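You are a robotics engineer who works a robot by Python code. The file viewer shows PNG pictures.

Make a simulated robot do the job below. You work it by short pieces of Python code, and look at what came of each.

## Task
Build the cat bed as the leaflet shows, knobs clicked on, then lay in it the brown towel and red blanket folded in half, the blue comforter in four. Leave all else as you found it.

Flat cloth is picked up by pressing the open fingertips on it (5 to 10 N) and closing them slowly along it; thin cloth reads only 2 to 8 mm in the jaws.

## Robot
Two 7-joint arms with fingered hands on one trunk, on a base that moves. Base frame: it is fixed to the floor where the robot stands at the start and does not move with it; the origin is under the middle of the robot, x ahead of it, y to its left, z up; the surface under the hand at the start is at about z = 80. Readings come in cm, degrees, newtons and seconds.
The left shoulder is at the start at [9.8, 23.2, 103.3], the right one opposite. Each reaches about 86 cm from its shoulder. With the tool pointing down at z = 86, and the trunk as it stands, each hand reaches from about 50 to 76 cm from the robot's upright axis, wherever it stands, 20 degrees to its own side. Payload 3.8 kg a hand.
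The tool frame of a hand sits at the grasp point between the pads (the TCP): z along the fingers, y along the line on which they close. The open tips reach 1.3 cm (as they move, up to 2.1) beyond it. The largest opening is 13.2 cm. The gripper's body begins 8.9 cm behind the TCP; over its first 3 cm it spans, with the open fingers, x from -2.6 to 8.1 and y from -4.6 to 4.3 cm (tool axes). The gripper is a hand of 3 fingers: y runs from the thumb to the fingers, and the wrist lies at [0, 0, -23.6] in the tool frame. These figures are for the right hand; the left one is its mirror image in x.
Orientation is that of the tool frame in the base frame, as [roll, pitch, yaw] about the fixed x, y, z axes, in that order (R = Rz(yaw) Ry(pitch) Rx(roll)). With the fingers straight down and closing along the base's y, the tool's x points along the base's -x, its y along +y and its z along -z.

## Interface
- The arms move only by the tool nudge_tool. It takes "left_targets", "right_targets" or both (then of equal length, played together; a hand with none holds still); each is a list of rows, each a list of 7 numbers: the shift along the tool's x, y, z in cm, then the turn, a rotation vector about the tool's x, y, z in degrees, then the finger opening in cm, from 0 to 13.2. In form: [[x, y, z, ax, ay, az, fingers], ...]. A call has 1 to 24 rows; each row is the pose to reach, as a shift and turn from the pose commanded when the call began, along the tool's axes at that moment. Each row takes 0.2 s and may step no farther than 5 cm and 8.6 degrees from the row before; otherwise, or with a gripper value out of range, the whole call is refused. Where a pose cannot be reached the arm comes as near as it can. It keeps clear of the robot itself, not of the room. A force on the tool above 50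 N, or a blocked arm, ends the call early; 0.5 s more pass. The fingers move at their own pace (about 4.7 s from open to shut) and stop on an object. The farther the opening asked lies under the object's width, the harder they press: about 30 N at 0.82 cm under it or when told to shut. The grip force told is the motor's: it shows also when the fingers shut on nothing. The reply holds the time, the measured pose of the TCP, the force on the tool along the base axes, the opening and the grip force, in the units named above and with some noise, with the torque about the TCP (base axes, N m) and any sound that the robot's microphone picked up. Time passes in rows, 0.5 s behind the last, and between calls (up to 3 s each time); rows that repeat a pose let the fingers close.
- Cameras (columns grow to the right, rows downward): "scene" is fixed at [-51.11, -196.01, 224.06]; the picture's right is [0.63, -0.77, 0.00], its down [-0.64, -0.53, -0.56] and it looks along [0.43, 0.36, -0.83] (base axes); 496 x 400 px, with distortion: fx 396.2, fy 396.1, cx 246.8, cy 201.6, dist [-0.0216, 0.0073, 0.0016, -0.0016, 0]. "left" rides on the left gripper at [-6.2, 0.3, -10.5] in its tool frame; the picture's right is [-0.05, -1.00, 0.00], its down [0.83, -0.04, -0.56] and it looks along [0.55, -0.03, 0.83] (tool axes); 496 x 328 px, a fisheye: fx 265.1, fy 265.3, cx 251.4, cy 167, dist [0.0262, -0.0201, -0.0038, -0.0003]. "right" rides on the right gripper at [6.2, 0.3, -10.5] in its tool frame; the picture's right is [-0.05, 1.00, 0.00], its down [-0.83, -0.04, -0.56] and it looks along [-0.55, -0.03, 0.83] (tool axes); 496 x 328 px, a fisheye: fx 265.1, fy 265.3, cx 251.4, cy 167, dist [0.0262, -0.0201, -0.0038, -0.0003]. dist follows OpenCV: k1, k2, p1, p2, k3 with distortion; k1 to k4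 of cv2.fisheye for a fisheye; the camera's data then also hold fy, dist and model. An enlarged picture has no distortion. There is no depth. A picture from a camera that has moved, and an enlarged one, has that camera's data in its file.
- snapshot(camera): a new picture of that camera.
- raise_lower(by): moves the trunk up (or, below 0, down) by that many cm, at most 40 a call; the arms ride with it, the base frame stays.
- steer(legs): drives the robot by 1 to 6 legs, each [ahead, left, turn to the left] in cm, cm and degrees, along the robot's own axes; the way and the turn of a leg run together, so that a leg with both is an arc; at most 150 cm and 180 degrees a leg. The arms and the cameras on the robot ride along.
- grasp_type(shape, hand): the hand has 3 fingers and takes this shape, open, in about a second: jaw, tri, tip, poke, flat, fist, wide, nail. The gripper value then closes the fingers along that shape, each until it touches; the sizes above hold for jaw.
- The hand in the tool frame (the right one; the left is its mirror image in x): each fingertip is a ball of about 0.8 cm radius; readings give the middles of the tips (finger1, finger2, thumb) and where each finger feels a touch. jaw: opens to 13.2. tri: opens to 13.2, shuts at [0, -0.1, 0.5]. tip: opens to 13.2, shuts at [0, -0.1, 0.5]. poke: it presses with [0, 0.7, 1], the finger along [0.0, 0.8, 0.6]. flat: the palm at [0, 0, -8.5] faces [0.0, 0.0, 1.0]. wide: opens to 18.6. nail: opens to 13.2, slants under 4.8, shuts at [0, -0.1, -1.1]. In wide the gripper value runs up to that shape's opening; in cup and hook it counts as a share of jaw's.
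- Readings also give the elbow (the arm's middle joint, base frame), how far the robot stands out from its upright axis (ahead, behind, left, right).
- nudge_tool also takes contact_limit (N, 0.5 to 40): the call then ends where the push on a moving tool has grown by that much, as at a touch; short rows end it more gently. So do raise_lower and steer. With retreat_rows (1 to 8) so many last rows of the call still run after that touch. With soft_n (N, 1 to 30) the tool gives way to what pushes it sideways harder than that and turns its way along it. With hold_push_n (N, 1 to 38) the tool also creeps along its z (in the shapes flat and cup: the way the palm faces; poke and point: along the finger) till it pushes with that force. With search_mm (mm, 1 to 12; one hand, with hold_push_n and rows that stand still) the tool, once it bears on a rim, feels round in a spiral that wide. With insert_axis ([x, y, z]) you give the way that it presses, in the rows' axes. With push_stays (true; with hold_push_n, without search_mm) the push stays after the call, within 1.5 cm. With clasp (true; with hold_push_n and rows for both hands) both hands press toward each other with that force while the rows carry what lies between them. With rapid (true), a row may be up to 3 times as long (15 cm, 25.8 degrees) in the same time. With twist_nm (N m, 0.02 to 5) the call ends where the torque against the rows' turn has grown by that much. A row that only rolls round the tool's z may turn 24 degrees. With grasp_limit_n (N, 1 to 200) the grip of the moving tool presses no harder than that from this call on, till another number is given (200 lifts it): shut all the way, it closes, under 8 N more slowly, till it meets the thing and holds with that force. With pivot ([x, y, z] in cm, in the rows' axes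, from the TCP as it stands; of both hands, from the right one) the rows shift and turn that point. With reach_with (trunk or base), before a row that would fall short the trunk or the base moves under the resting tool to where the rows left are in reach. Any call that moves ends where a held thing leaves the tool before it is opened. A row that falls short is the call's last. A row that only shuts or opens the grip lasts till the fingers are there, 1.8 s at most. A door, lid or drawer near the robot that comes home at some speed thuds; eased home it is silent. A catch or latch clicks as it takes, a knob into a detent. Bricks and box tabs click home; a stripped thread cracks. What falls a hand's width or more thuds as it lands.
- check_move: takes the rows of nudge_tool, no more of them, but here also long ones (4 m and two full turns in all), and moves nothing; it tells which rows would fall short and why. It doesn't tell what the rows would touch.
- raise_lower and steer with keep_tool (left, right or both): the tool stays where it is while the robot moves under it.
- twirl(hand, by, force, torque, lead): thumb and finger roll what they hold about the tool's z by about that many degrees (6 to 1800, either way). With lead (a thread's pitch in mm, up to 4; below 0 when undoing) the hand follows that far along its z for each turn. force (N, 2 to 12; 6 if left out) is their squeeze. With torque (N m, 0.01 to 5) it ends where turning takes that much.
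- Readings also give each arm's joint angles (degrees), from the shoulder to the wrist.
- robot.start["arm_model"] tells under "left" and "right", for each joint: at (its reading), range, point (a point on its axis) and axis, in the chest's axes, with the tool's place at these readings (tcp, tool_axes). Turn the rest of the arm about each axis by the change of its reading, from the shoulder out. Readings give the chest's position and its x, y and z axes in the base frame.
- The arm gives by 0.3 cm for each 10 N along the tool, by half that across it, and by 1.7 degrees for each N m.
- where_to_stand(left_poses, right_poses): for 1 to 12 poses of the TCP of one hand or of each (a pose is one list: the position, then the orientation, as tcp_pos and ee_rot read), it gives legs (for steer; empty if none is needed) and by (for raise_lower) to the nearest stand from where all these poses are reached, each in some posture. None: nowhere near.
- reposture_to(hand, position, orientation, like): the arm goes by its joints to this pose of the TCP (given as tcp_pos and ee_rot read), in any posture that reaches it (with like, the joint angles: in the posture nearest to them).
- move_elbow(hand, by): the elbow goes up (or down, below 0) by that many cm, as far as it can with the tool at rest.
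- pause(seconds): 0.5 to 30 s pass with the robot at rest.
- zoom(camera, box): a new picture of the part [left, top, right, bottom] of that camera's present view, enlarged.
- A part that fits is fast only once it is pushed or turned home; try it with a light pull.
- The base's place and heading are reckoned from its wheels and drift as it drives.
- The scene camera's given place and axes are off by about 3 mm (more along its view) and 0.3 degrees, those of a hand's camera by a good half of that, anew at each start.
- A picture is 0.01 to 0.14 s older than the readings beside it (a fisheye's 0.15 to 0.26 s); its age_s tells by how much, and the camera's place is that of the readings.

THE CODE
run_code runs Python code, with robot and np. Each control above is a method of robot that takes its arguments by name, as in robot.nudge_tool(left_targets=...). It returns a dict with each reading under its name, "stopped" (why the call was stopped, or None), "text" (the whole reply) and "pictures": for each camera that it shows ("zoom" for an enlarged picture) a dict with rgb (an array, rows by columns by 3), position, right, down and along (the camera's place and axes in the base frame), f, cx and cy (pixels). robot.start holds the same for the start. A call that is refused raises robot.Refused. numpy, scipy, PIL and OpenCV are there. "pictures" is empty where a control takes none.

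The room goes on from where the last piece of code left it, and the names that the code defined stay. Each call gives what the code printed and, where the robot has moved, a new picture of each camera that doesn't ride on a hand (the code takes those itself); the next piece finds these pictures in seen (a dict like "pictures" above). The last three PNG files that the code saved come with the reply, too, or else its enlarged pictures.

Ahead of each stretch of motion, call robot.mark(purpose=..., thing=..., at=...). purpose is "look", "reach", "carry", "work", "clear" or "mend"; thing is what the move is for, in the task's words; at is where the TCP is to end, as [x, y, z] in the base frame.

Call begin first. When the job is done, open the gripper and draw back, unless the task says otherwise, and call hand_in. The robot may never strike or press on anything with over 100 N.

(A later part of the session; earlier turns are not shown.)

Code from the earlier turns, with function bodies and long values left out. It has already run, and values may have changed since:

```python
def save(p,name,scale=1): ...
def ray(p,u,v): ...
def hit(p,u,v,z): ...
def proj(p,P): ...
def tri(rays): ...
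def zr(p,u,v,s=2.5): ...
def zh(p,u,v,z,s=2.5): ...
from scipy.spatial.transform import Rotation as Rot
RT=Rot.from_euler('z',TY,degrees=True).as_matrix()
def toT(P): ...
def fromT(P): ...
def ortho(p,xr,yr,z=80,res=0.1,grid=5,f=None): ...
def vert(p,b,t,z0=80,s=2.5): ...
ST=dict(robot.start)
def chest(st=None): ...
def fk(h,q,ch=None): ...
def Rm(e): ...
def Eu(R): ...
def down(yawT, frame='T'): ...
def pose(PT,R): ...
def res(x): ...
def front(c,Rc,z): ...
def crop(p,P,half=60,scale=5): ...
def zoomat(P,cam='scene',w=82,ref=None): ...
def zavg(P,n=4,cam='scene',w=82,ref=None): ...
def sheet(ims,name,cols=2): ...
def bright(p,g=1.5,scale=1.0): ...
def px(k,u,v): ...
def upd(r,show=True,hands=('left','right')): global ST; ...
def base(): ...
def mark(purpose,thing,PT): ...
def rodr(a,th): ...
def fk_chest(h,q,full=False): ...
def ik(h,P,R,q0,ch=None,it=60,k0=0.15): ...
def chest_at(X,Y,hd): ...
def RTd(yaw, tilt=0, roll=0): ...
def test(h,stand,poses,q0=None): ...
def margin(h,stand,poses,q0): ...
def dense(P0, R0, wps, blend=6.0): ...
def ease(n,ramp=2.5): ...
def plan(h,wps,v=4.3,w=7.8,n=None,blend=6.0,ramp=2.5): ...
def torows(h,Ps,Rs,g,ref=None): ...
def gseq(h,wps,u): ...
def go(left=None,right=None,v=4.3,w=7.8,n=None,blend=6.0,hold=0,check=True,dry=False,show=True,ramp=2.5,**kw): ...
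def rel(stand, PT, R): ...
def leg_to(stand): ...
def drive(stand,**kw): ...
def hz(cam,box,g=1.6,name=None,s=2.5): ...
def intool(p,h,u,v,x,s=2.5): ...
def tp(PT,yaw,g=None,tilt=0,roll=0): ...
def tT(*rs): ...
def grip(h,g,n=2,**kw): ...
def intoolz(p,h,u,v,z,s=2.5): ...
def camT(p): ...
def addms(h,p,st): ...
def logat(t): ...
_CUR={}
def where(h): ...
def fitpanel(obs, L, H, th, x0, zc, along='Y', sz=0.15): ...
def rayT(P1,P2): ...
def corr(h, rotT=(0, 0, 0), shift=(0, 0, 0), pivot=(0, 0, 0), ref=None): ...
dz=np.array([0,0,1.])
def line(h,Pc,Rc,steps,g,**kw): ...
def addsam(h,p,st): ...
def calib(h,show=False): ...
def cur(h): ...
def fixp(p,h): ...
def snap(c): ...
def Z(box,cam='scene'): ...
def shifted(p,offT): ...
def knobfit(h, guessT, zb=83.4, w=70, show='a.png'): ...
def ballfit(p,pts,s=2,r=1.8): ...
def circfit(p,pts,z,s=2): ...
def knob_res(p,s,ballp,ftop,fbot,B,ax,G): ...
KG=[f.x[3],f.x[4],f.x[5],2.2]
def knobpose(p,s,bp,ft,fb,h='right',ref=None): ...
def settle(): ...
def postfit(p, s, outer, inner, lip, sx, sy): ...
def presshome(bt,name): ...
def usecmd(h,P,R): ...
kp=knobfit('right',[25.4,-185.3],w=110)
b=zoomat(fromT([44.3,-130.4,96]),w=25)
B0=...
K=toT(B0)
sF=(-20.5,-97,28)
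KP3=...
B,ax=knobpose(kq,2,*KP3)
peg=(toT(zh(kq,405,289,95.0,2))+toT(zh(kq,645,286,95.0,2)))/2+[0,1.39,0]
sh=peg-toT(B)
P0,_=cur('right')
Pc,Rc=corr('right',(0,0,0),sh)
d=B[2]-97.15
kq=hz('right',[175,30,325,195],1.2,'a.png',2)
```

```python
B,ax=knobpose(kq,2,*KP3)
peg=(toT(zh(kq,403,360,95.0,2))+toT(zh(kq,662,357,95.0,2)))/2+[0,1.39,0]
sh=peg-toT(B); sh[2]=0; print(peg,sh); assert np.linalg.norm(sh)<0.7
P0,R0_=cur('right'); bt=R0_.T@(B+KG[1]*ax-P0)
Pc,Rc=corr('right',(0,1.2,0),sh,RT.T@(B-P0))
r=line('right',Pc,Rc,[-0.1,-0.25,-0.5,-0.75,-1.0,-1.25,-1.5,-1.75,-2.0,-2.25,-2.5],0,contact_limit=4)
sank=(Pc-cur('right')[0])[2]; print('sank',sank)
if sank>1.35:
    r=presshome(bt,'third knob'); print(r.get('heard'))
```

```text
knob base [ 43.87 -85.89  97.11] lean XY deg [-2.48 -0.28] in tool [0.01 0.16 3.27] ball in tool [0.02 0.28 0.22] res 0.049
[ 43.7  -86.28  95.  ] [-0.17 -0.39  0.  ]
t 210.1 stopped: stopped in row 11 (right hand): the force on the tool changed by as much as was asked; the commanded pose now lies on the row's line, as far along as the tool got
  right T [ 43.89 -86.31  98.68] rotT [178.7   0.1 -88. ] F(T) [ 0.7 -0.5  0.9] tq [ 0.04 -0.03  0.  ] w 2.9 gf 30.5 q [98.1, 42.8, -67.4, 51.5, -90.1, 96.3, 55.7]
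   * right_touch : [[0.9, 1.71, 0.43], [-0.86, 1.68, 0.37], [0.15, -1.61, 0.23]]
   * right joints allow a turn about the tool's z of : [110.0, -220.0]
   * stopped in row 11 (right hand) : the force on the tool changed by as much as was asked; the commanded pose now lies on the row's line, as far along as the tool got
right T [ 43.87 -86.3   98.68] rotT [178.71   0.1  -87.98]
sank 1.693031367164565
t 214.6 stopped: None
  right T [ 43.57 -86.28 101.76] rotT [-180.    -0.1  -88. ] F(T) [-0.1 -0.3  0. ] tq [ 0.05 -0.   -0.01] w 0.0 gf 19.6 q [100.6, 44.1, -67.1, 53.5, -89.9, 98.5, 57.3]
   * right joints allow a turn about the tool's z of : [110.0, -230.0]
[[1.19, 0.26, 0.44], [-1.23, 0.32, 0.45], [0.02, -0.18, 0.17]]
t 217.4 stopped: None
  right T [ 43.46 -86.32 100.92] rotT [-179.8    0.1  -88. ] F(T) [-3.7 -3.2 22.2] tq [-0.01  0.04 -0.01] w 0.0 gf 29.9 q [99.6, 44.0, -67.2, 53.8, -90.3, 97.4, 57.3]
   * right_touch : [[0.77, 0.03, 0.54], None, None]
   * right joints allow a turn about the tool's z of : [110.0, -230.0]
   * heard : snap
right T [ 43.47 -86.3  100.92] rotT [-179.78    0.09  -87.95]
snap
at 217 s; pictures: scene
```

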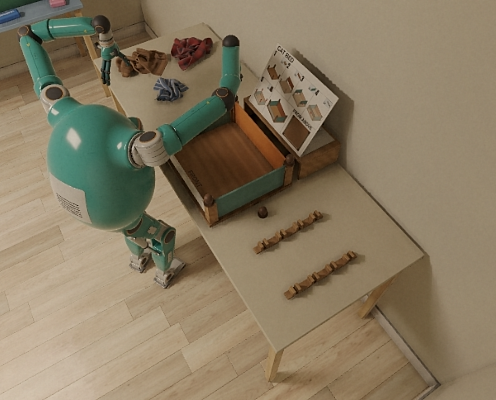

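```python
usecmd('right',fromT([43.57,-86.28,101.76-2.12]),RTd(-88))
mark('reach','fourth knob',[25.9,-141,83.8])
go(right=[tp([43.5,-86.4,105],-88,0),tp([27,-139,103],-90,5.6),tp([25.9,-141.2,91],-90,5.6)],blend=4)
where('right')
kp=knobfit('right',[25.9,-141],w=110)
b=zoomat(fromT([44.3,-83.7,96]),w=25); bright(b,1.3,2).save('b.png')
```

```text
t 221.6 stopped: None
  right T [  26.02 -141.29   91.07] rotT [-179.9    0.   -90.1] F(T) [ 0.1 -0.3  0.1] tq [0.06 0.01 0.  ] w 5.57 gf 0.1 q [70.5, 131.8, -96.2, 110.2, -68.6, 54.7, 14.2]
   * right joints allow a turn about the tool's z of : [160.0, -190.0]
right T [  26.03 -141.3    91.08] rotT [-179.92    0.03  -90.09]
at 222 s; pictures: scene, a.png, b.png
```

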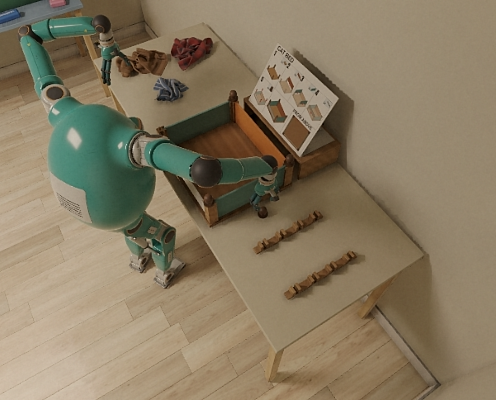

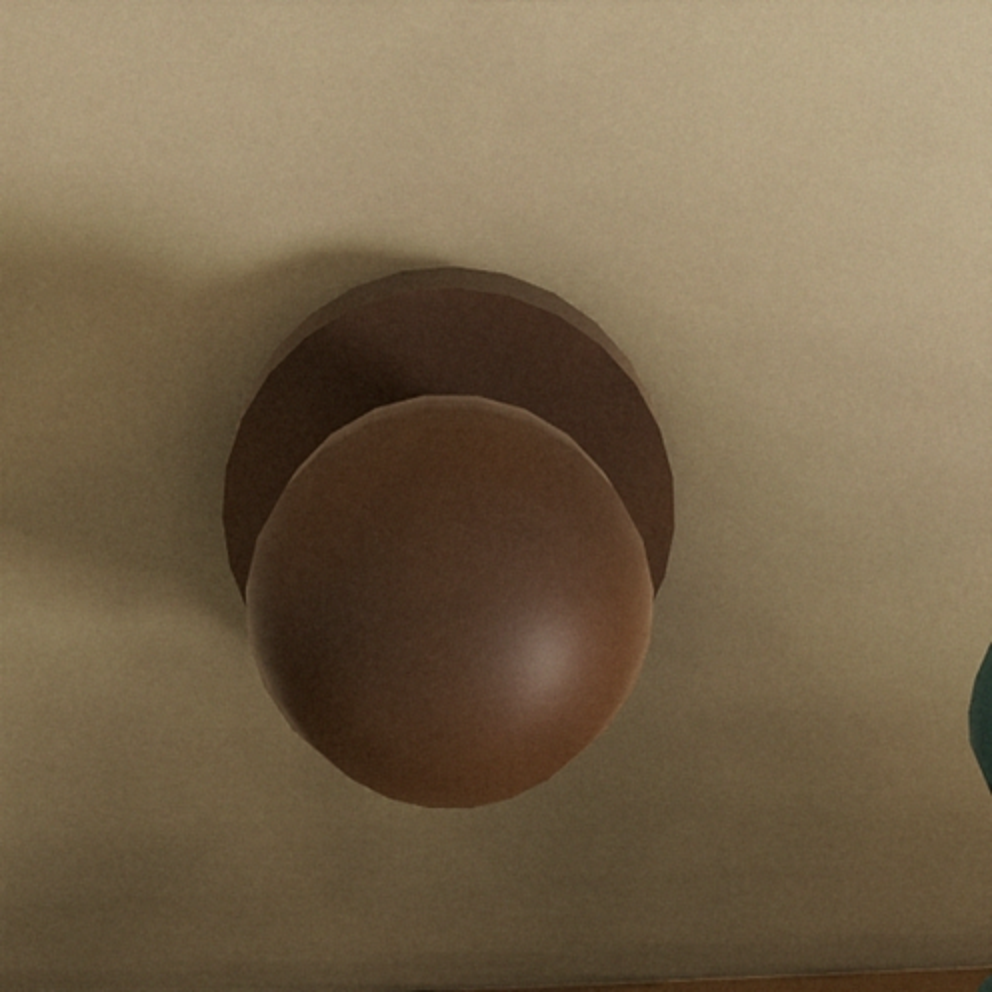

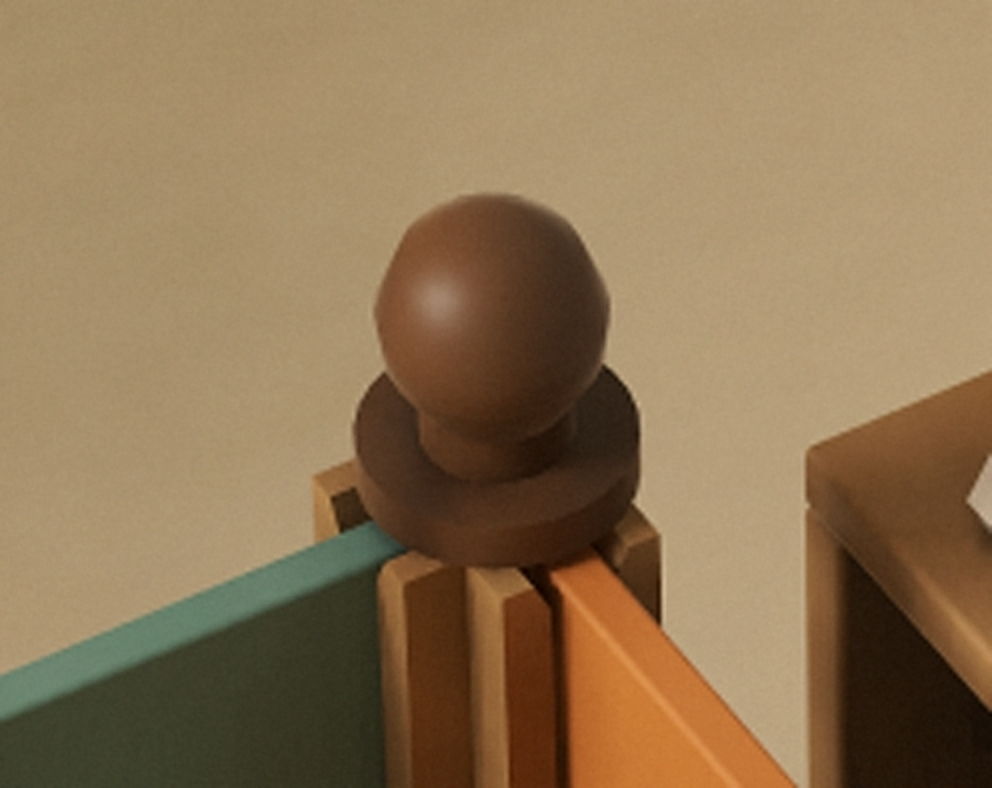

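```python
print('flush check',circfit(b,[(358,480),(378,522),(430,557),(495,570),(560,559),(610,530),(638,485)],94.5),toT(zh(b,505,600,94.5,2)))
B0,_=knobpose(kp,2,[(445,394),(335,430),(265,520),(245,600),(320,757),(450,809),(580,750),(654,600),(622,500),(560,432)],[(450,287),(340,316),(255,400),(223,510),(560,316),(645,400),(674,510)],[(450,266),(360,284),(540,285)])
K=toT(B0); assert np.linalg.norm(K-[25.9,-141,80.3])<1.5
go(right=[tp([K[0]+0.12,K[1]+0.1,87],-90,5.0),tp([K[0]+0.12,K[1]+0.1,83.8],-90,5.0)],v=2.5,blend=1.5)
grip('right',0,2)
assert 2.3<ST['right_grip_width']<3.6
sG=(-27,-48,0)
P,R=rel(sG,[5.8,-91,105.5],RTd(-90)); print(toT(P),Eu(RT.T@R))
test('right',sG,[('FL',[5.8,-91,105.5],RTd(-90)),('FL',[5.8,-86,98.5],RTd(-90))],ST['right_joint angles'])
mark('carry','fourth knob',[5.6,-86,98.6])
go(right=[tp([K[0]+0.1,K[1]-0.3,105.5],-90),(P,R)],blend=4)
drive(sG)
go(right=[tp([5.6,-88.5,104],-90),tp([5.6,-86.2,102],-90)],blend=2,hold=1)
where('right')
kq=hz('right',[175,30,325,195],1.2,'a.png',2)
```

```text
flush check [ 44.28 -83.74   2.19] [ 42.9  -86.27  94.5 ]
knob base [  26.21 -140.3    79.95] lean XY deg [-0.13 -0.14] in tool [-1.   -0.16 11.13] ball in tool [-0.99 -0.16  8.07] res 0.044
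t 223.2 stopped: None
  right T [  26.37 -140.18   83.71] rotT [-179.9    0.1  -90.1] F(T) [ 0.1 -0.2  0.1] tq [0.04 0.01 0.  ] w 5.06 gf 0.0 q [65.6, 122.4, -101.7, 108.6, -72.0, 42.2, 18.9]
   * right joints allow a turn about the tool's z of : [150.0, -190.0]
t 225.0 stopped: None
  right T [  26.37 -140.15   83.74] rotT [-179.9    0.1  -90.1] F(T) [ 0.1 -0.4  0.1] tq [0.07 0.02 0.  ] w 2.93 gf 29.8 q [65.6, 122.4, -101.7, 108.7, -72.1, 42.2, 18.9]
   * left_mean force : [-0.09, -0.26, -0.68]
   * right_mean force : [0.02, -0.28, 0.18]
   * right_touch : [[0.9, 1.84, 0.36], [-0.93, 1.97, 0.42], [0.09, -1.46, 0.21]]
   * right joints allow a turn about the tool's z of : [150.0, -190.0]
  tips [[1.27, 2.29, 0.49], [-1.2, 2.32, 0.47], [-0.02, -2.0, 0.32]]
[  28.79 -119.56  105.5 ] [180.    0.  -61.5]
  FL         err 0.00 [ 80. 116. -59. 120. -67.  89.  27.] elbow [ -22. -102.  129.]
  FL         err 0.00 [ 74. 110. -60. 129. -75.  79.  39.] elbow [ -19. -102.  127.]
t 227.9 stopped: None
  right T [  28.76 -119.48  105.48] rotT [179.8   0.  -61.3] F(T) [-0.1 -0.4 -0.3] tq [ 0.08 -0.01  0.  ] w 2.93 gf 30.0 q [75.5, 114.5, -54.3, 118.7, -67.6, 89.0, 26.7]
   * right_touch : [[0.78, 1.87, 0.41], [-0.84, 1.94, 0.37], [0.12, -1.43, 0.21]]
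   * right joints allow a turn about the tool's z of : [140.0, -200.0]
leg [6.0, 50.0, -28.5]
t 232.6 stopped: None
  left T [ 12.48 -22.48 108.11] rotT [-179.7    0.1  -91.7] F(T) [ 0.  -0.1 -0.3] tq [ 0.01 -0.01  0.  ] w 13.2 gf 0.0 q [106.1, 86.3, -70.3, 120.2, -67.9, 94.9, 59.1]
  right T [  5.76 -91.16 105.47] rotT [179.8   0.  -91.2] F(T) [ 0.  -0.3 -0.2] tq [0.06 0.   0.  ] w 2.88 gf 29.9 q [75.5, 114.6, -54.4, 118.7, -67.6, 88.9, 26.7]
   * right_touch : [[0.94, 1.85, 0.39], [-0.92, 1.75, 0.42], [0.09, -1.48, 0.34]]
base (array([-26.32, -47.37]), -1.6000000000000014)
t 233.5 stopped: None
  right T [  5.54 -86.28 102.  ] rotT [179.8   0.  -90.2] F(T) [-0.1 -0.3 -0.1] tq [ 0.06 -0.01 -0.01] w 2.88 gf 29.6 q [73.8, 109.7, -53.9, 126.8, -71.2, 85.0, 37.2]
   * right_touch : [[0.97, 1.82, 0.34], [-0.89, 1.74, 0.33], [0.06, -1.52, 0.23]]
   * right joints allow a turn about the tool's z of : [130.0, -200.0]
right T [  5.56 -86.28 101.99] rotT [179.82   0.04 -90.16]
at 233 s; pictures: scene, a.png
```

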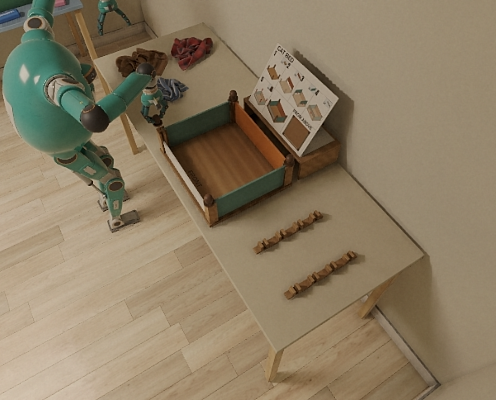

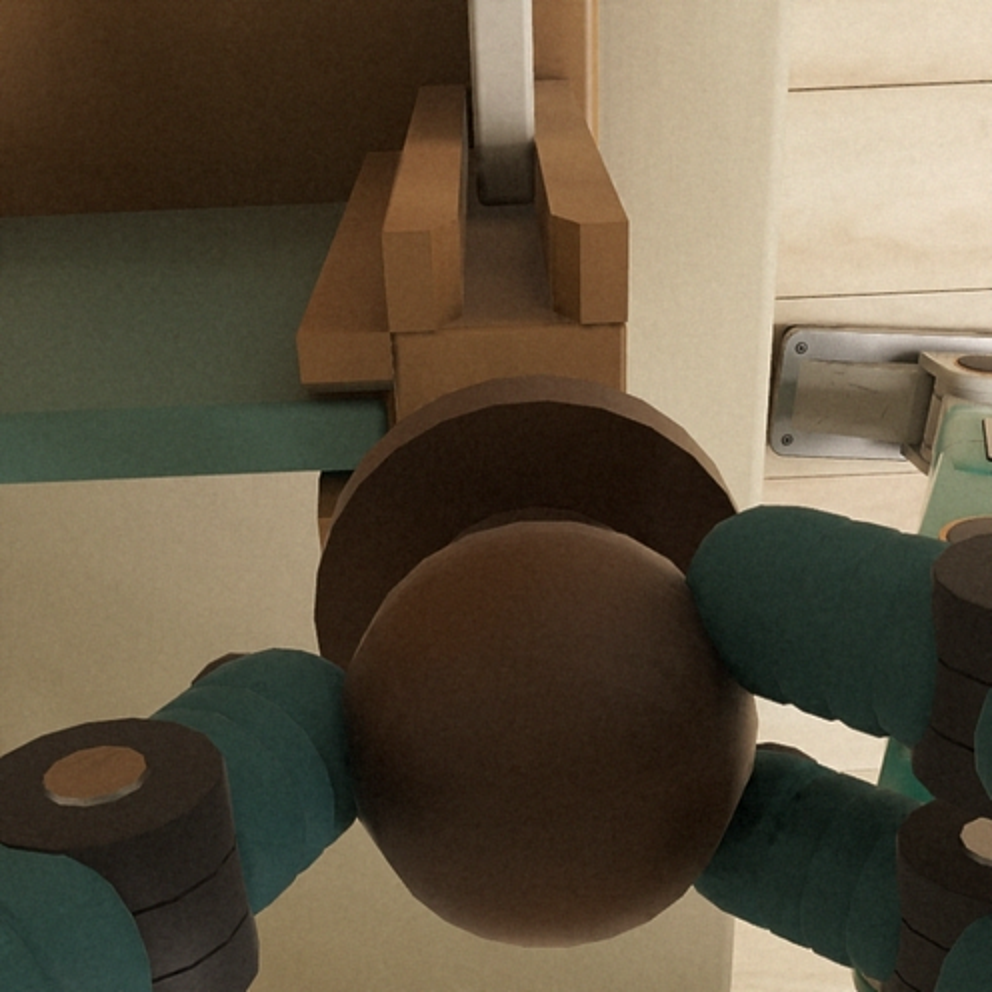

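```python
KP4=([(540,519),(430,557),(365,638),(345,705),(405,897),(552,948),(680,900),(757,730),(686,578),(620,533)],[(533,401),(422,430),(345,500),(314,600),(638,424),(702,470),(730,510)],[(540,374),(452,390),(382,432),(622,391),(692,436)])
B,ax=knobpose(kq,2,*KP4)
postfit(kq,2,(629,322),(389,332),(297,336),0,1)
peg=(toT(zh(kq,629,322,94.9,2))+toT(zh(kq,389,332,94.9,2)))/2+[0,1.39,0]
sh=peg-toT(B); sh[2]=0; print(sh); assert np.linalg.norm(sh)<2
P0,_=cur('right'); Pc,Rc=corr('right',(0,0.8,0),sh,RT.T@(B-P0)); d=B[2]-97.1
mark('work','fourth knob onto its peg',toT(Pc-3.5*dz))
line('right',Pc,Rc,[0.55*(P0-Pc)-0.25*d*dz,0.15*(P0-Pc)-0.55*d*dz,-0.85*d,-d],0)
kq=hz('right',[175,30,325,195],1.2,'a.png',2)
```

```text
knob base [  5.27 -86.3   98.72] lean XY deg [-1.57  0.12] in tool [0.03 0.28 3.27] ball in tool [0.02 0.37 0.21] res 0.044
94.6 core 2.91 with lip 4.02 peg [  5.39 -86.51  94.6 ]
94.8 core 2.87 with lip 3.98 peg [  5.39 -86.56  94.8 ]
95.0 core 2.84 with lip 3.93 peg [  5.39 -86.61  95.  ]
95.2 core 2.81 with lip 3.89 peg [  5.39 -86.67  95.2 ]
[ 0.12 -0.28  0.  ]
t 234.5 stopped: None
  right T [  5.71 -86.56 100.38] rotT [179.1  -0.1 -90.2] F(T) [-0.2 -0.4 -0.2] tq [ 0.08 -0.04  0.  ] w 2.88 gf 30.1 q [72.1, 108.8, -55.1, 126.5, -72.9, 83.5, 37.0]
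   * right_touch : [[0.95, 1.76, 0.43], [-0.88, 1.88, 0.35], [0.07, -1.53, 0.31]]
   * right joints allow a turn about the tool's z of : [130.0, -200.0]
right T [  5.69 -86.55 100.38] rotT [179.12  -0.07 -90.16]
at 235 s; pictures: scene, a.png
```

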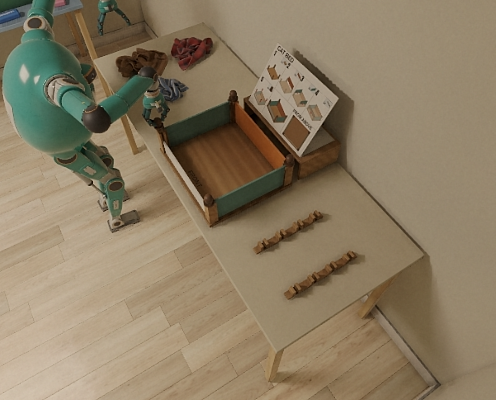

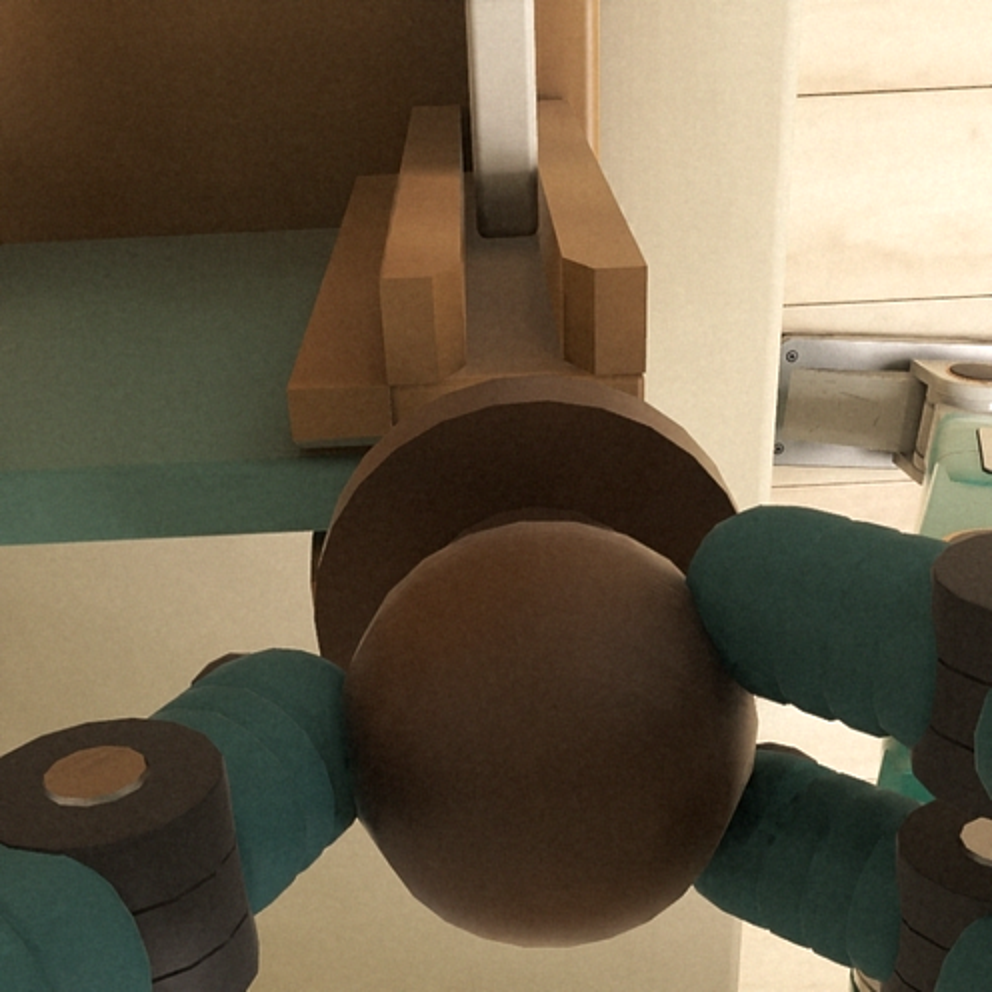

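```python
B,ax=knobpose(kq,2,*KP4)
peg=(toT(zh(kq,645,373,95.1,2))+toT(zh(kq,387,385,95.1,2)))/2+[0,1.39,0]
sh=peg-toT(B); sh[2]=0; print(peg,sh); assert np.linalg.norm(sh)<0.7
P0,R0_=cur('right'); bt=R0_.T@(B+KG[1]*ax-P0)
Pc,Rc=corr('right',(0,0,0),sh)
r=line('right',Pc,Rc,[-0.1,-0.25,-0.5,-0.75,-1.0,-1.25,-1.5,-1.75,-2.0,-2.25,-2.5],0,contact_limit=4)
sank=(Pc-cur('right')[0])[2]; print('sank',sank)
if sank>1.35:
    r=presshome(bt,'fourth knob'); print(r.get('heard'))
LC=snap('left'); save(LC,'a.png',2.5)
```

```text
knob base [  5.37 -86.58  97.12] lean XY deg [-0.87  0.23] in tool [0.03 0.28 3.27] ball in tool [0.02 0.37 0.21] res 0.044
[  5.4  -86.77  95.1 ] [ 0.03 -0.19  0.  ]
t 237.0 stopped: stopped in row 10 (right hand): the force on the tool changed by as much as was asked; the commanded pose now lies on the row's line, as far along as the tool got
  right T [  5.77 -86.73  98.67] rotT [179.1  -0.1 -90.1] F(T) [-0.3 -0.2  1. ] tq [ 0.05 -0.02  0.  ] w 2.88 gf 30.6 q [70.0, 108.4, -56.2, 126.8, -75.0, 81.0, 37.0]
   * right_touch : [[0.89, 1.79, 0.36], [-0.86, 1.84, 0.34], [0.1, -1.54, 0.28]]
   * right joints allow a turn about the tool's z of : [130.0, -200.0]
   * stopped in row 10 (right hand) : the force on the tool changed by as much as was asked; the commanded pose now lies on the row's line, as far along as the tool got
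right T [  5.75 -86.74  98.67] rotT [179.15  -0.08 -90.14]
sank 1.710485284671961
t 241.4 stopped: None
  right T [  5.39 -86.7  101.79] rotT [179.9   0.1 -90.2] F(T) [ 0.  -0.3 -0.1] tq [ 0.05 -0.    0.  ] w 0.0 gf 18.9 q [72.3, 110.6, -53.4, 126.7, -71.2, 84.2, 36.1]
   * right joints allow a turn about the tool's z of : [130.0, -200.0]
[[1.14, 0.25, 0.36], [-1.23, 0.31, 0.43], [-0.01, -0.25, 0.18]]
t 244.7 stopped: stopped in row 13 (right hand): the force on the tool changed by as much as was asked; the commanded pose now lies on the row's line, as far along as the tool got
  right T [  5.24 -86.8  100.94] rotT [179.9  -0.4 -90.2] F(T) [-2.5 -0.7  4.6] tq [ 0.06 -0.01  0.  ] w 0.0 gf 30.0 q [71.1, 110.6, -53.6, 127.3, -72.3, 83.1, 36.5]
   * right joints allow a turn about the tool's z of : [130.0, -200.0]
   * heard : snap
   * stopped in row 13 (right hand) : the force on the tool changed by as much as was asked; the commanded pose now lies on the row's line, as far along as the tool got
right T [  5.25 -86.8  100.96] rotT [179.86  -0.35 -90.18]
snap
at 245 s; pictures: scene, a.png
```

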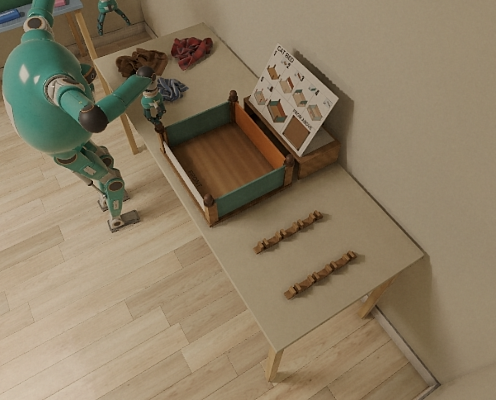

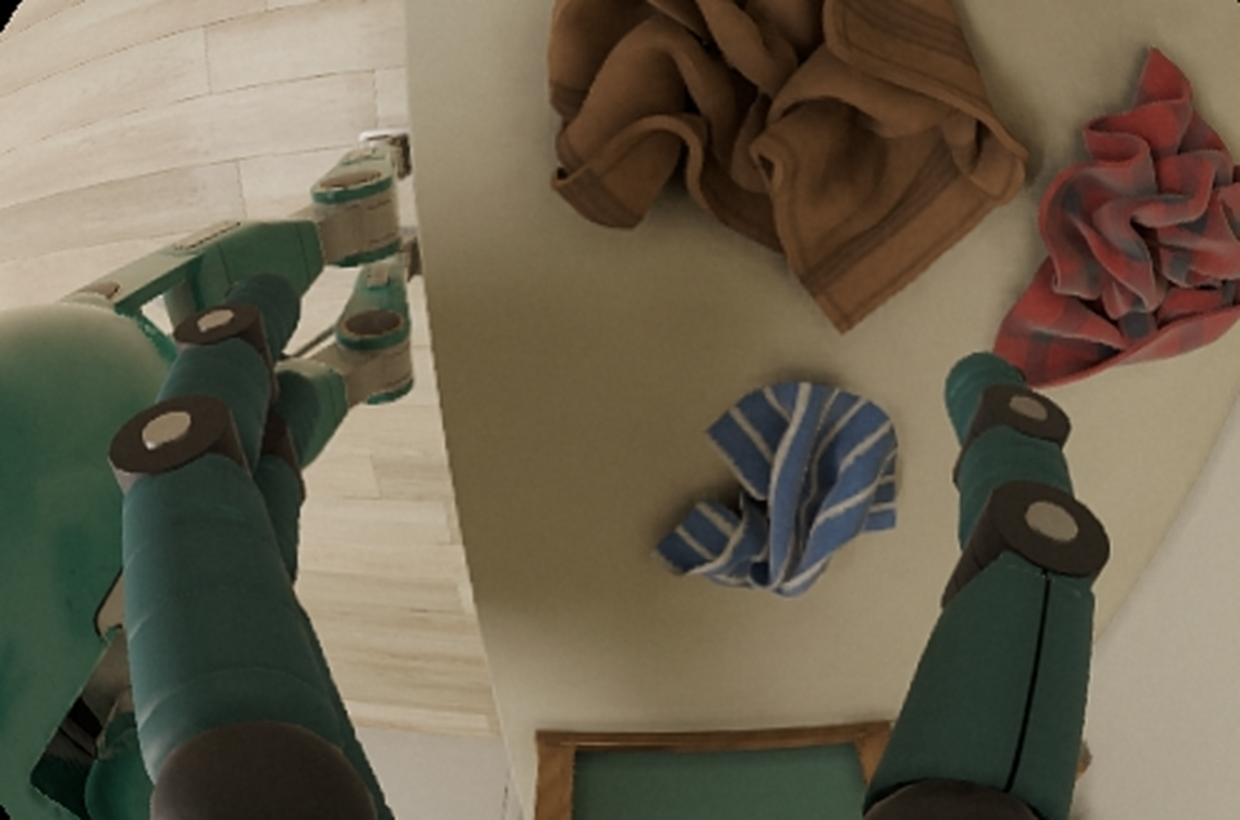

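```python
a=hz('left',[210,0,420,150],1.5,'a.png',2.5)
b=zoomat(fromT([22,-15,83]),w=62); bright(b,1.3,2.5).save('b.png')
c=hz('left',[370,0,496,170],1.4,'c.png',2.5)
TA,TB,RA=a,b,c
print('bed corner (told)',toT(zh(LC,537,732,80.3)))
```

```text
bed corner (told) [  3.27 -85.05  80.3 ]
at 245 s; pictures: a.png, b.png, c.png
```

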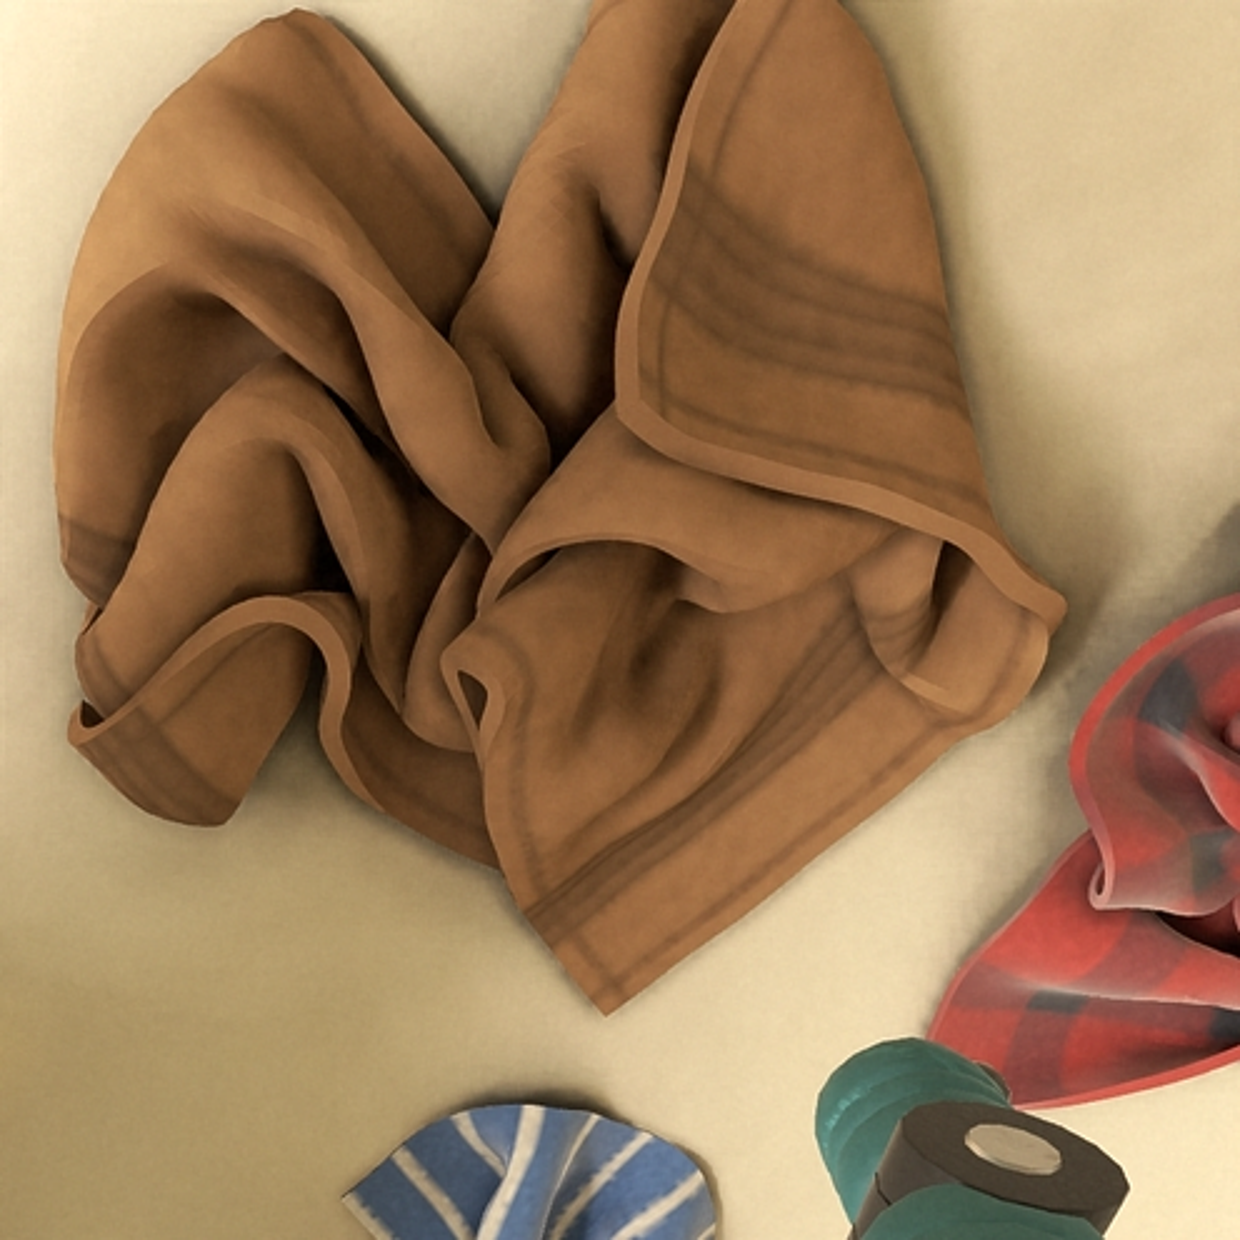

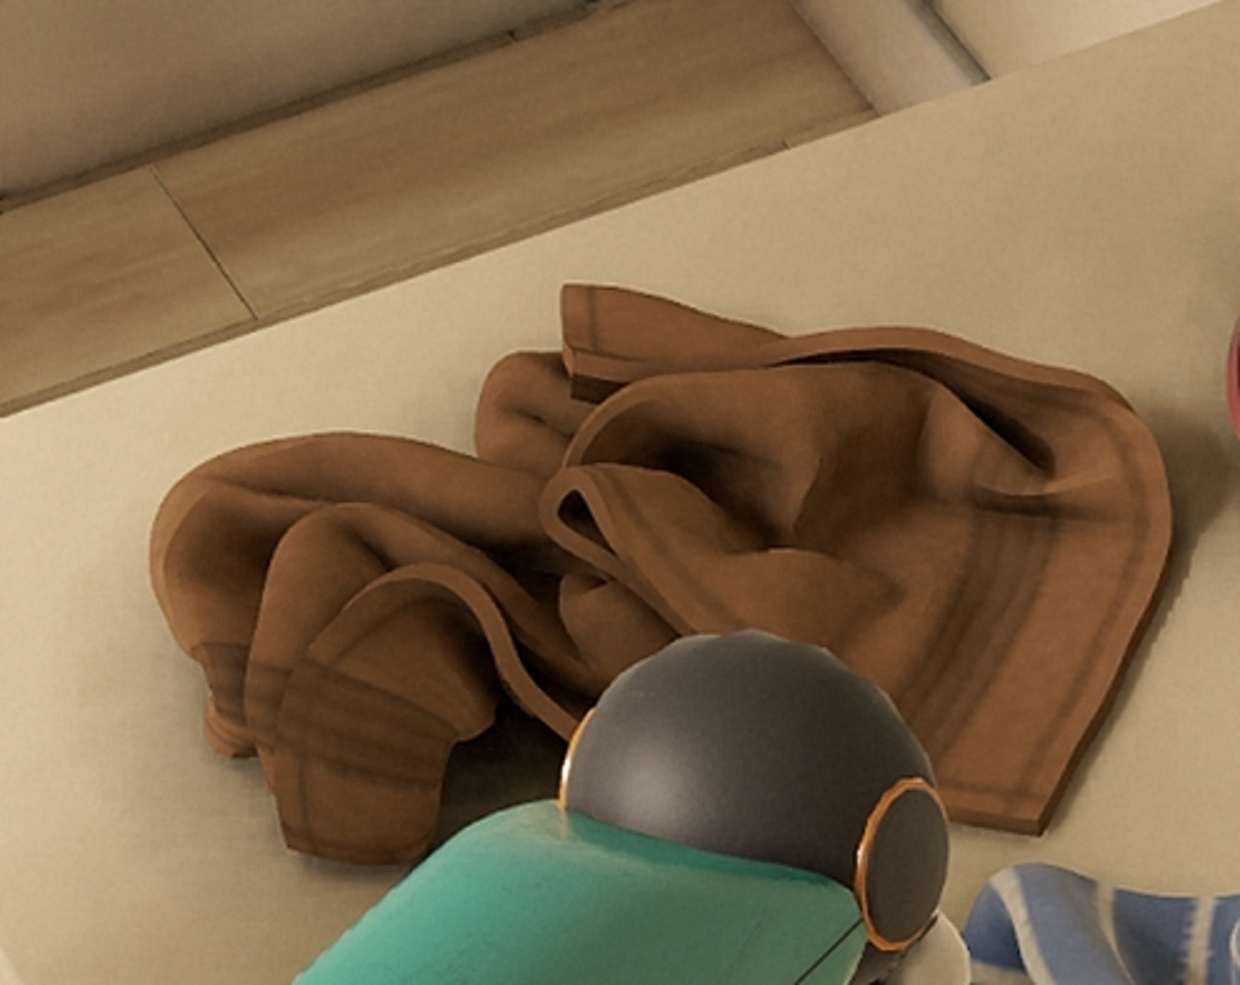

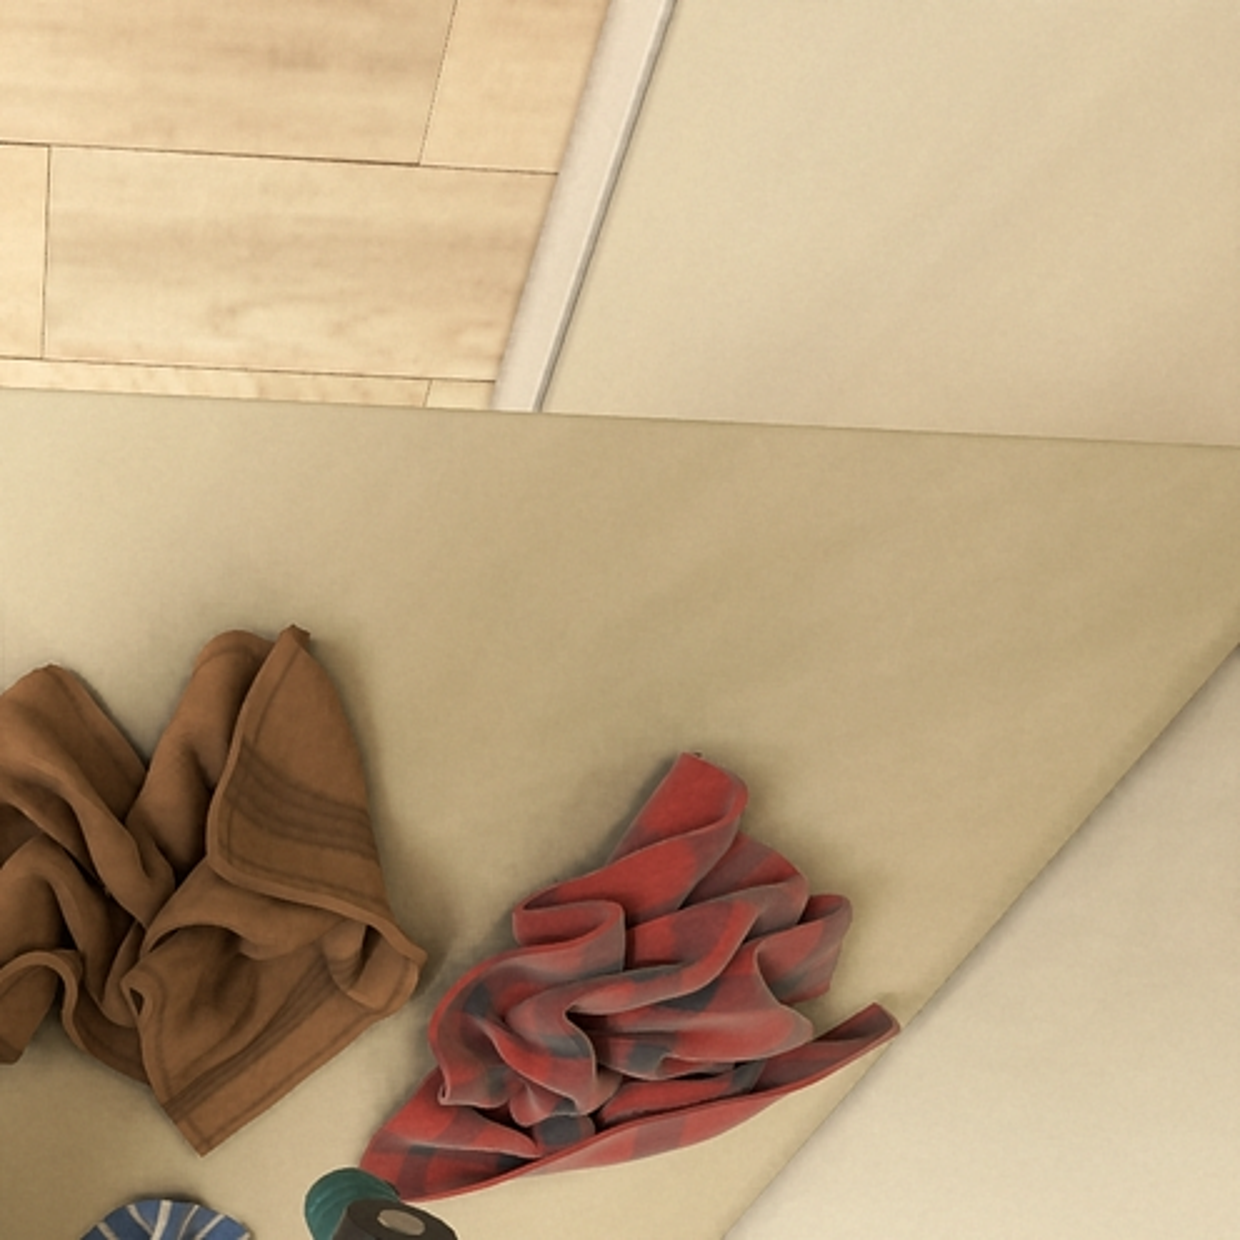

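```python
RC=snap('right'); save(RC,'a.png',2)
# scene camera shifted into the present told frame near the cloths
A0=zh(TA,607,1015,81.3); print('A from left cam',toT(A0),' scene',toT(zh(TB,1043,830,81.0)))
print('table corner/edges (told)',toT(zh(RA,0,388,80.3)),toT(zh(RA,1240,445,80.3)),toT(zh(LC,405,2,80.3)),toT(zh(LC,478,600,80.3)),toT(zh(RA,1240,645,80.3)))
for nm,ua,ub in [('A',(607,1015),(1043,830)),('B',(622,415),(573,375)),('loop',(465,665),(565,478)),('hemfold',(1066,610),(1120,390)),('flap far',None,None)]:
    if ua: print(nm,tT(zr(TA,*ua),zr(shifted(TB,[0.3,-4.5,0.3]),*ub)))
```

```text
A from left cam [ 26.72 -34.55  81.3 ]  scene [ 26.96 -32.79  81.  ]
table corner/edges (told) [11.68 -0.76 80.3 ] [64.31 -0.99 80.3 ] [ -0.1  -14.37  80.3 ] [ -0.18 -61.57  80.3 ] [71.72 -6.9  80.3 ]
A (array([ 27.61, -35.38,  79.69]), [0.24, 0.24])
B (array([ 22.3 , -16.72,  85.55]), [0.16, 0.16])
loop (array([ 19.56, -22.27,  86.32]), [0.55, 0.55])
hemfold (array([ 37.14, -21.15,  82.14]), [0.22, 0.22])
at 245 s; pictures: a.png
```

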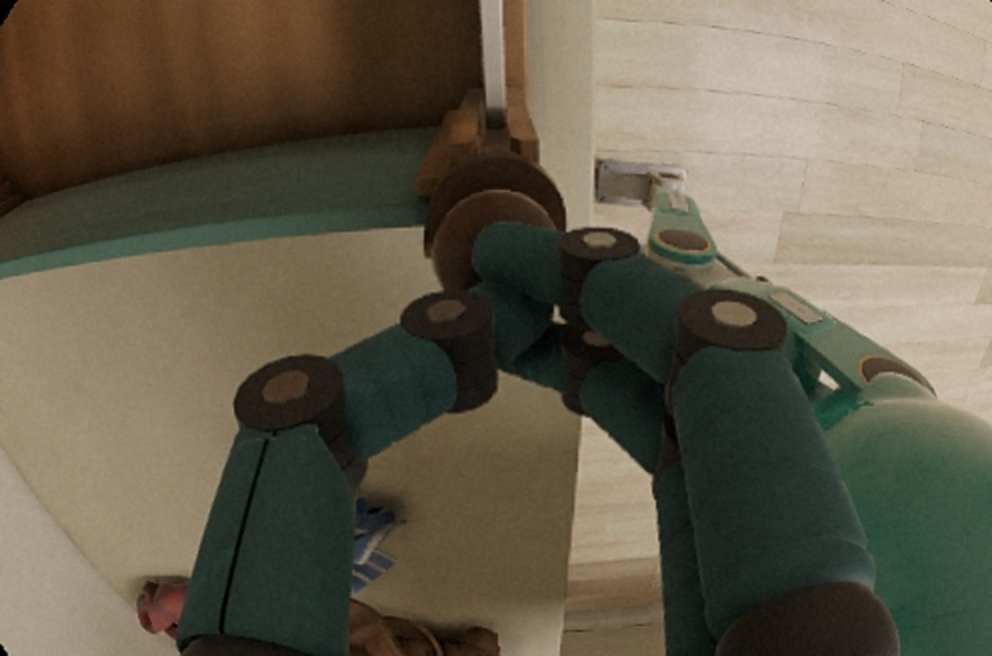

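```python
def RTp(yaw,pitch=0,side=0):
    # tool down with this yaw, then its tip swung away from the robot (pitch) and to the left (side), about table axes
    return RT@Rot.from_euler('x',side,degrees=True).as_matrix()@Rot.from_euler('y',-pitch,degrees=True).as_matrix()@Rm([180,0,yaw])
print((RT.T@RTp(90,45)).round(2))
st=(-24,-30,0)
print('right'); test('right',st,[('A',[27,-33,81.5],RTp(39)),('up',[24,-47,110],RTp(80,20)),('high',[22,-47,135],RTp(90,55)),('top',[20,-47,157],RTp(90,85)),('t0',[11,-47,136],RTp(90,55)),('fold',[38,-47,108],RTp(90,30)),('end',[13,-47,83],RTp(90,0))],[90,45,-70,70,-80,90,-60])
print('left'); test('left',st,[('B',[23,-15,86],RTp(161)),('up',[24,-13,110],RTp(100,20)),('high',[22,-13,135],RTp(90,55)),('top',[20,-13,157],RTp(90,85)),('t0',[11,-13,136],RTp(90,55)),('fold',[38,-13,108],RTp(90,30)),('end',[13,-13,83],RTp(90,0))],[90,45,-70,70,-80,90,-60])
```

```text
[[ 0.    0.71  0.71]
 [ 1.   -0.    0.  ]
 [ 0.    0.71 -0.71]]
right
  A          err 0.00 [ 89.  31. -79.  77. -98.  79. -64.] elbow [ 12. -58. 111.]
  up         err 0.00 [ 113.   71.  -74.  115.  -86.   87. -100.] elbow [  3. -74. 129.]
  high       err 0.00 [ 143.   78.  -74.  117.  -93.   90. -109.] elbow [ -5. -74. 138.]
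  top        err 0.00 [ 147.   71.  -58.  102. -115.   94. -121.] elbow [ -4. -71. 141.]
  t0         err 0.00 [ 149.   81.  -63.  127.  -80.  101. -100.] elbow [ -8. -75. 140.]
  fold       err 0.00 [ 113.   61.  -84.   93.  -98.   72. -121.] elbow [  7. -70. 128.]
  end        err 0.00 [  92.   63.  -95.  123. -100.   67.  -98.] elbow [  6. -74. 119.]
left
  B          err 0.00 [ 85.  54. -76. 101. -96.  81. -44.] elbow [  8.  10. 115.]
  up         err 0.00 [ 112.   71.  -73.  115.  -86.   87. -100.] elbow [  3.  14. 129.]
  high       err 0.00 [ 143.   78.  -74.  117.  -93.   90. -109.] elbow [ -5.  14. 138.]
  top        err 0.00 [ 147.   71.  -58.  102. -115.   94. -121.] elbow [ -4.  11. 141.]
  t0         err 0.00 [ 149.   81.  -63.  127.  -80.  101. -100.] elbow [ -8.  15. 140.]
  fold       err 0.00 [ 113.   61.  -84.   93.  -98.   72. -121.] elbow [  7.  10. 128.]
  end        err 0.00 [  92.   63.  -95.  123. -100.   67.  -98.] elbow [  6.  14. 119.]
at 245 s; pictures: none, as the robot has not moved
```

```python
mark('clear','fourth knob',[5.3,-86.8,106])
P0,R0_=cur('right'); go(right=[(P0+5.5*dz,R0_,5.0)])
mark('reach','brown towel corners',[27,-33,81.5])
drive((-24,-31,0))
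def tq(PT,yaw,g=None,pitch=0,side=0): return (fromT(PT),RTp(yaw,pitch,side),g)
go(right=[tq([17,-55,103],-25,5.0),tq([27,-37,95],39,5.0)],left=[tq([18,-9,105],-145,5.0),tq([21,-13,100],160,5.0)],blend=10)
where('left'); where('right')
LC=snap('left'); RC=snap('right'); save(LC,'a.png',2.5); save(RC,'b.png',2.5)
```

```text
t 245.5 stopped: None
  right T [  5.46 -86.82 106.36] rotT [-179.8    0.1  -90.2] F(T) [ 0.1 -0.3 -0.2] tq [ 0.06  0.01 -0.01] w 4.56 gf 0.1 q [75.5, 111.0, -48.3, 123.7, -66.5, 91.3, 35.4]
   * right joints allow a turn about the tool's z of : [130.0, -200.0]
leg [2.1, 16.4, 1.6]
t 247.9 stopped: None
  left T [ 13.99  -5.22 108.08] rotT [-179.7    0.1  -90. ] F(T) [-0.2 -0.3 -0.3] tq [ 0.06 -0.04  0.  ] w 13.2 gf 0.1 q [106.0, 86.3, -70.3, 120.3, -67.9, 94.8, 59.2]
  right T [  8.97 -69.67 106.33] rotT [-179.9    0.1  -88.5] F(T) [-0.1 -0.3  0. ] tq [ 0.06 -0.02  0.01] w 5.02 gf 0.0 q [75.4, 110.9, -48.4, 123.7, -66.6, 91.3, 35.4]
base (array([-23.96, -31.1 ]), 0.1999999999999993)
t 252.0 stopped: None
  left T [ 21.01 -13.   100.04] rotT [-179.9   -0.2  160.1] F(T) [-0.2 -0.4 -0.6] tq [ 0.06 -0.04  0.  ] w 4.92 gf 0.1 q [95.1, 64.9, -68.0, 107.8, -81.5, 92.5, -45.7]
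  right T [ 27.06 -36.98  94.96] rotT [-179.9    0.2   38.9] F(T) [-0.2 -0.5  0. ] tq [ 0.07 -0.03  0.  ] w 5.02 gf 0.0 q [91.2, 37.2, -62.4, 84.3, -95.6, 97.3, -64.0]
   * left joints allow a turn about the tool's z of : [120.0, -220.0]
   * right joints allow a turn about the tool's z of : [240.0, -100.0]
left T [ 21.01 -13.   100.03] rotT [-179.88   -0.2   160.08]
right T [ 27.04 -37.    94.95] rotT [-179.93    0.26   38.88]
at 252 s; pictures: scene, a.png, b.png
```

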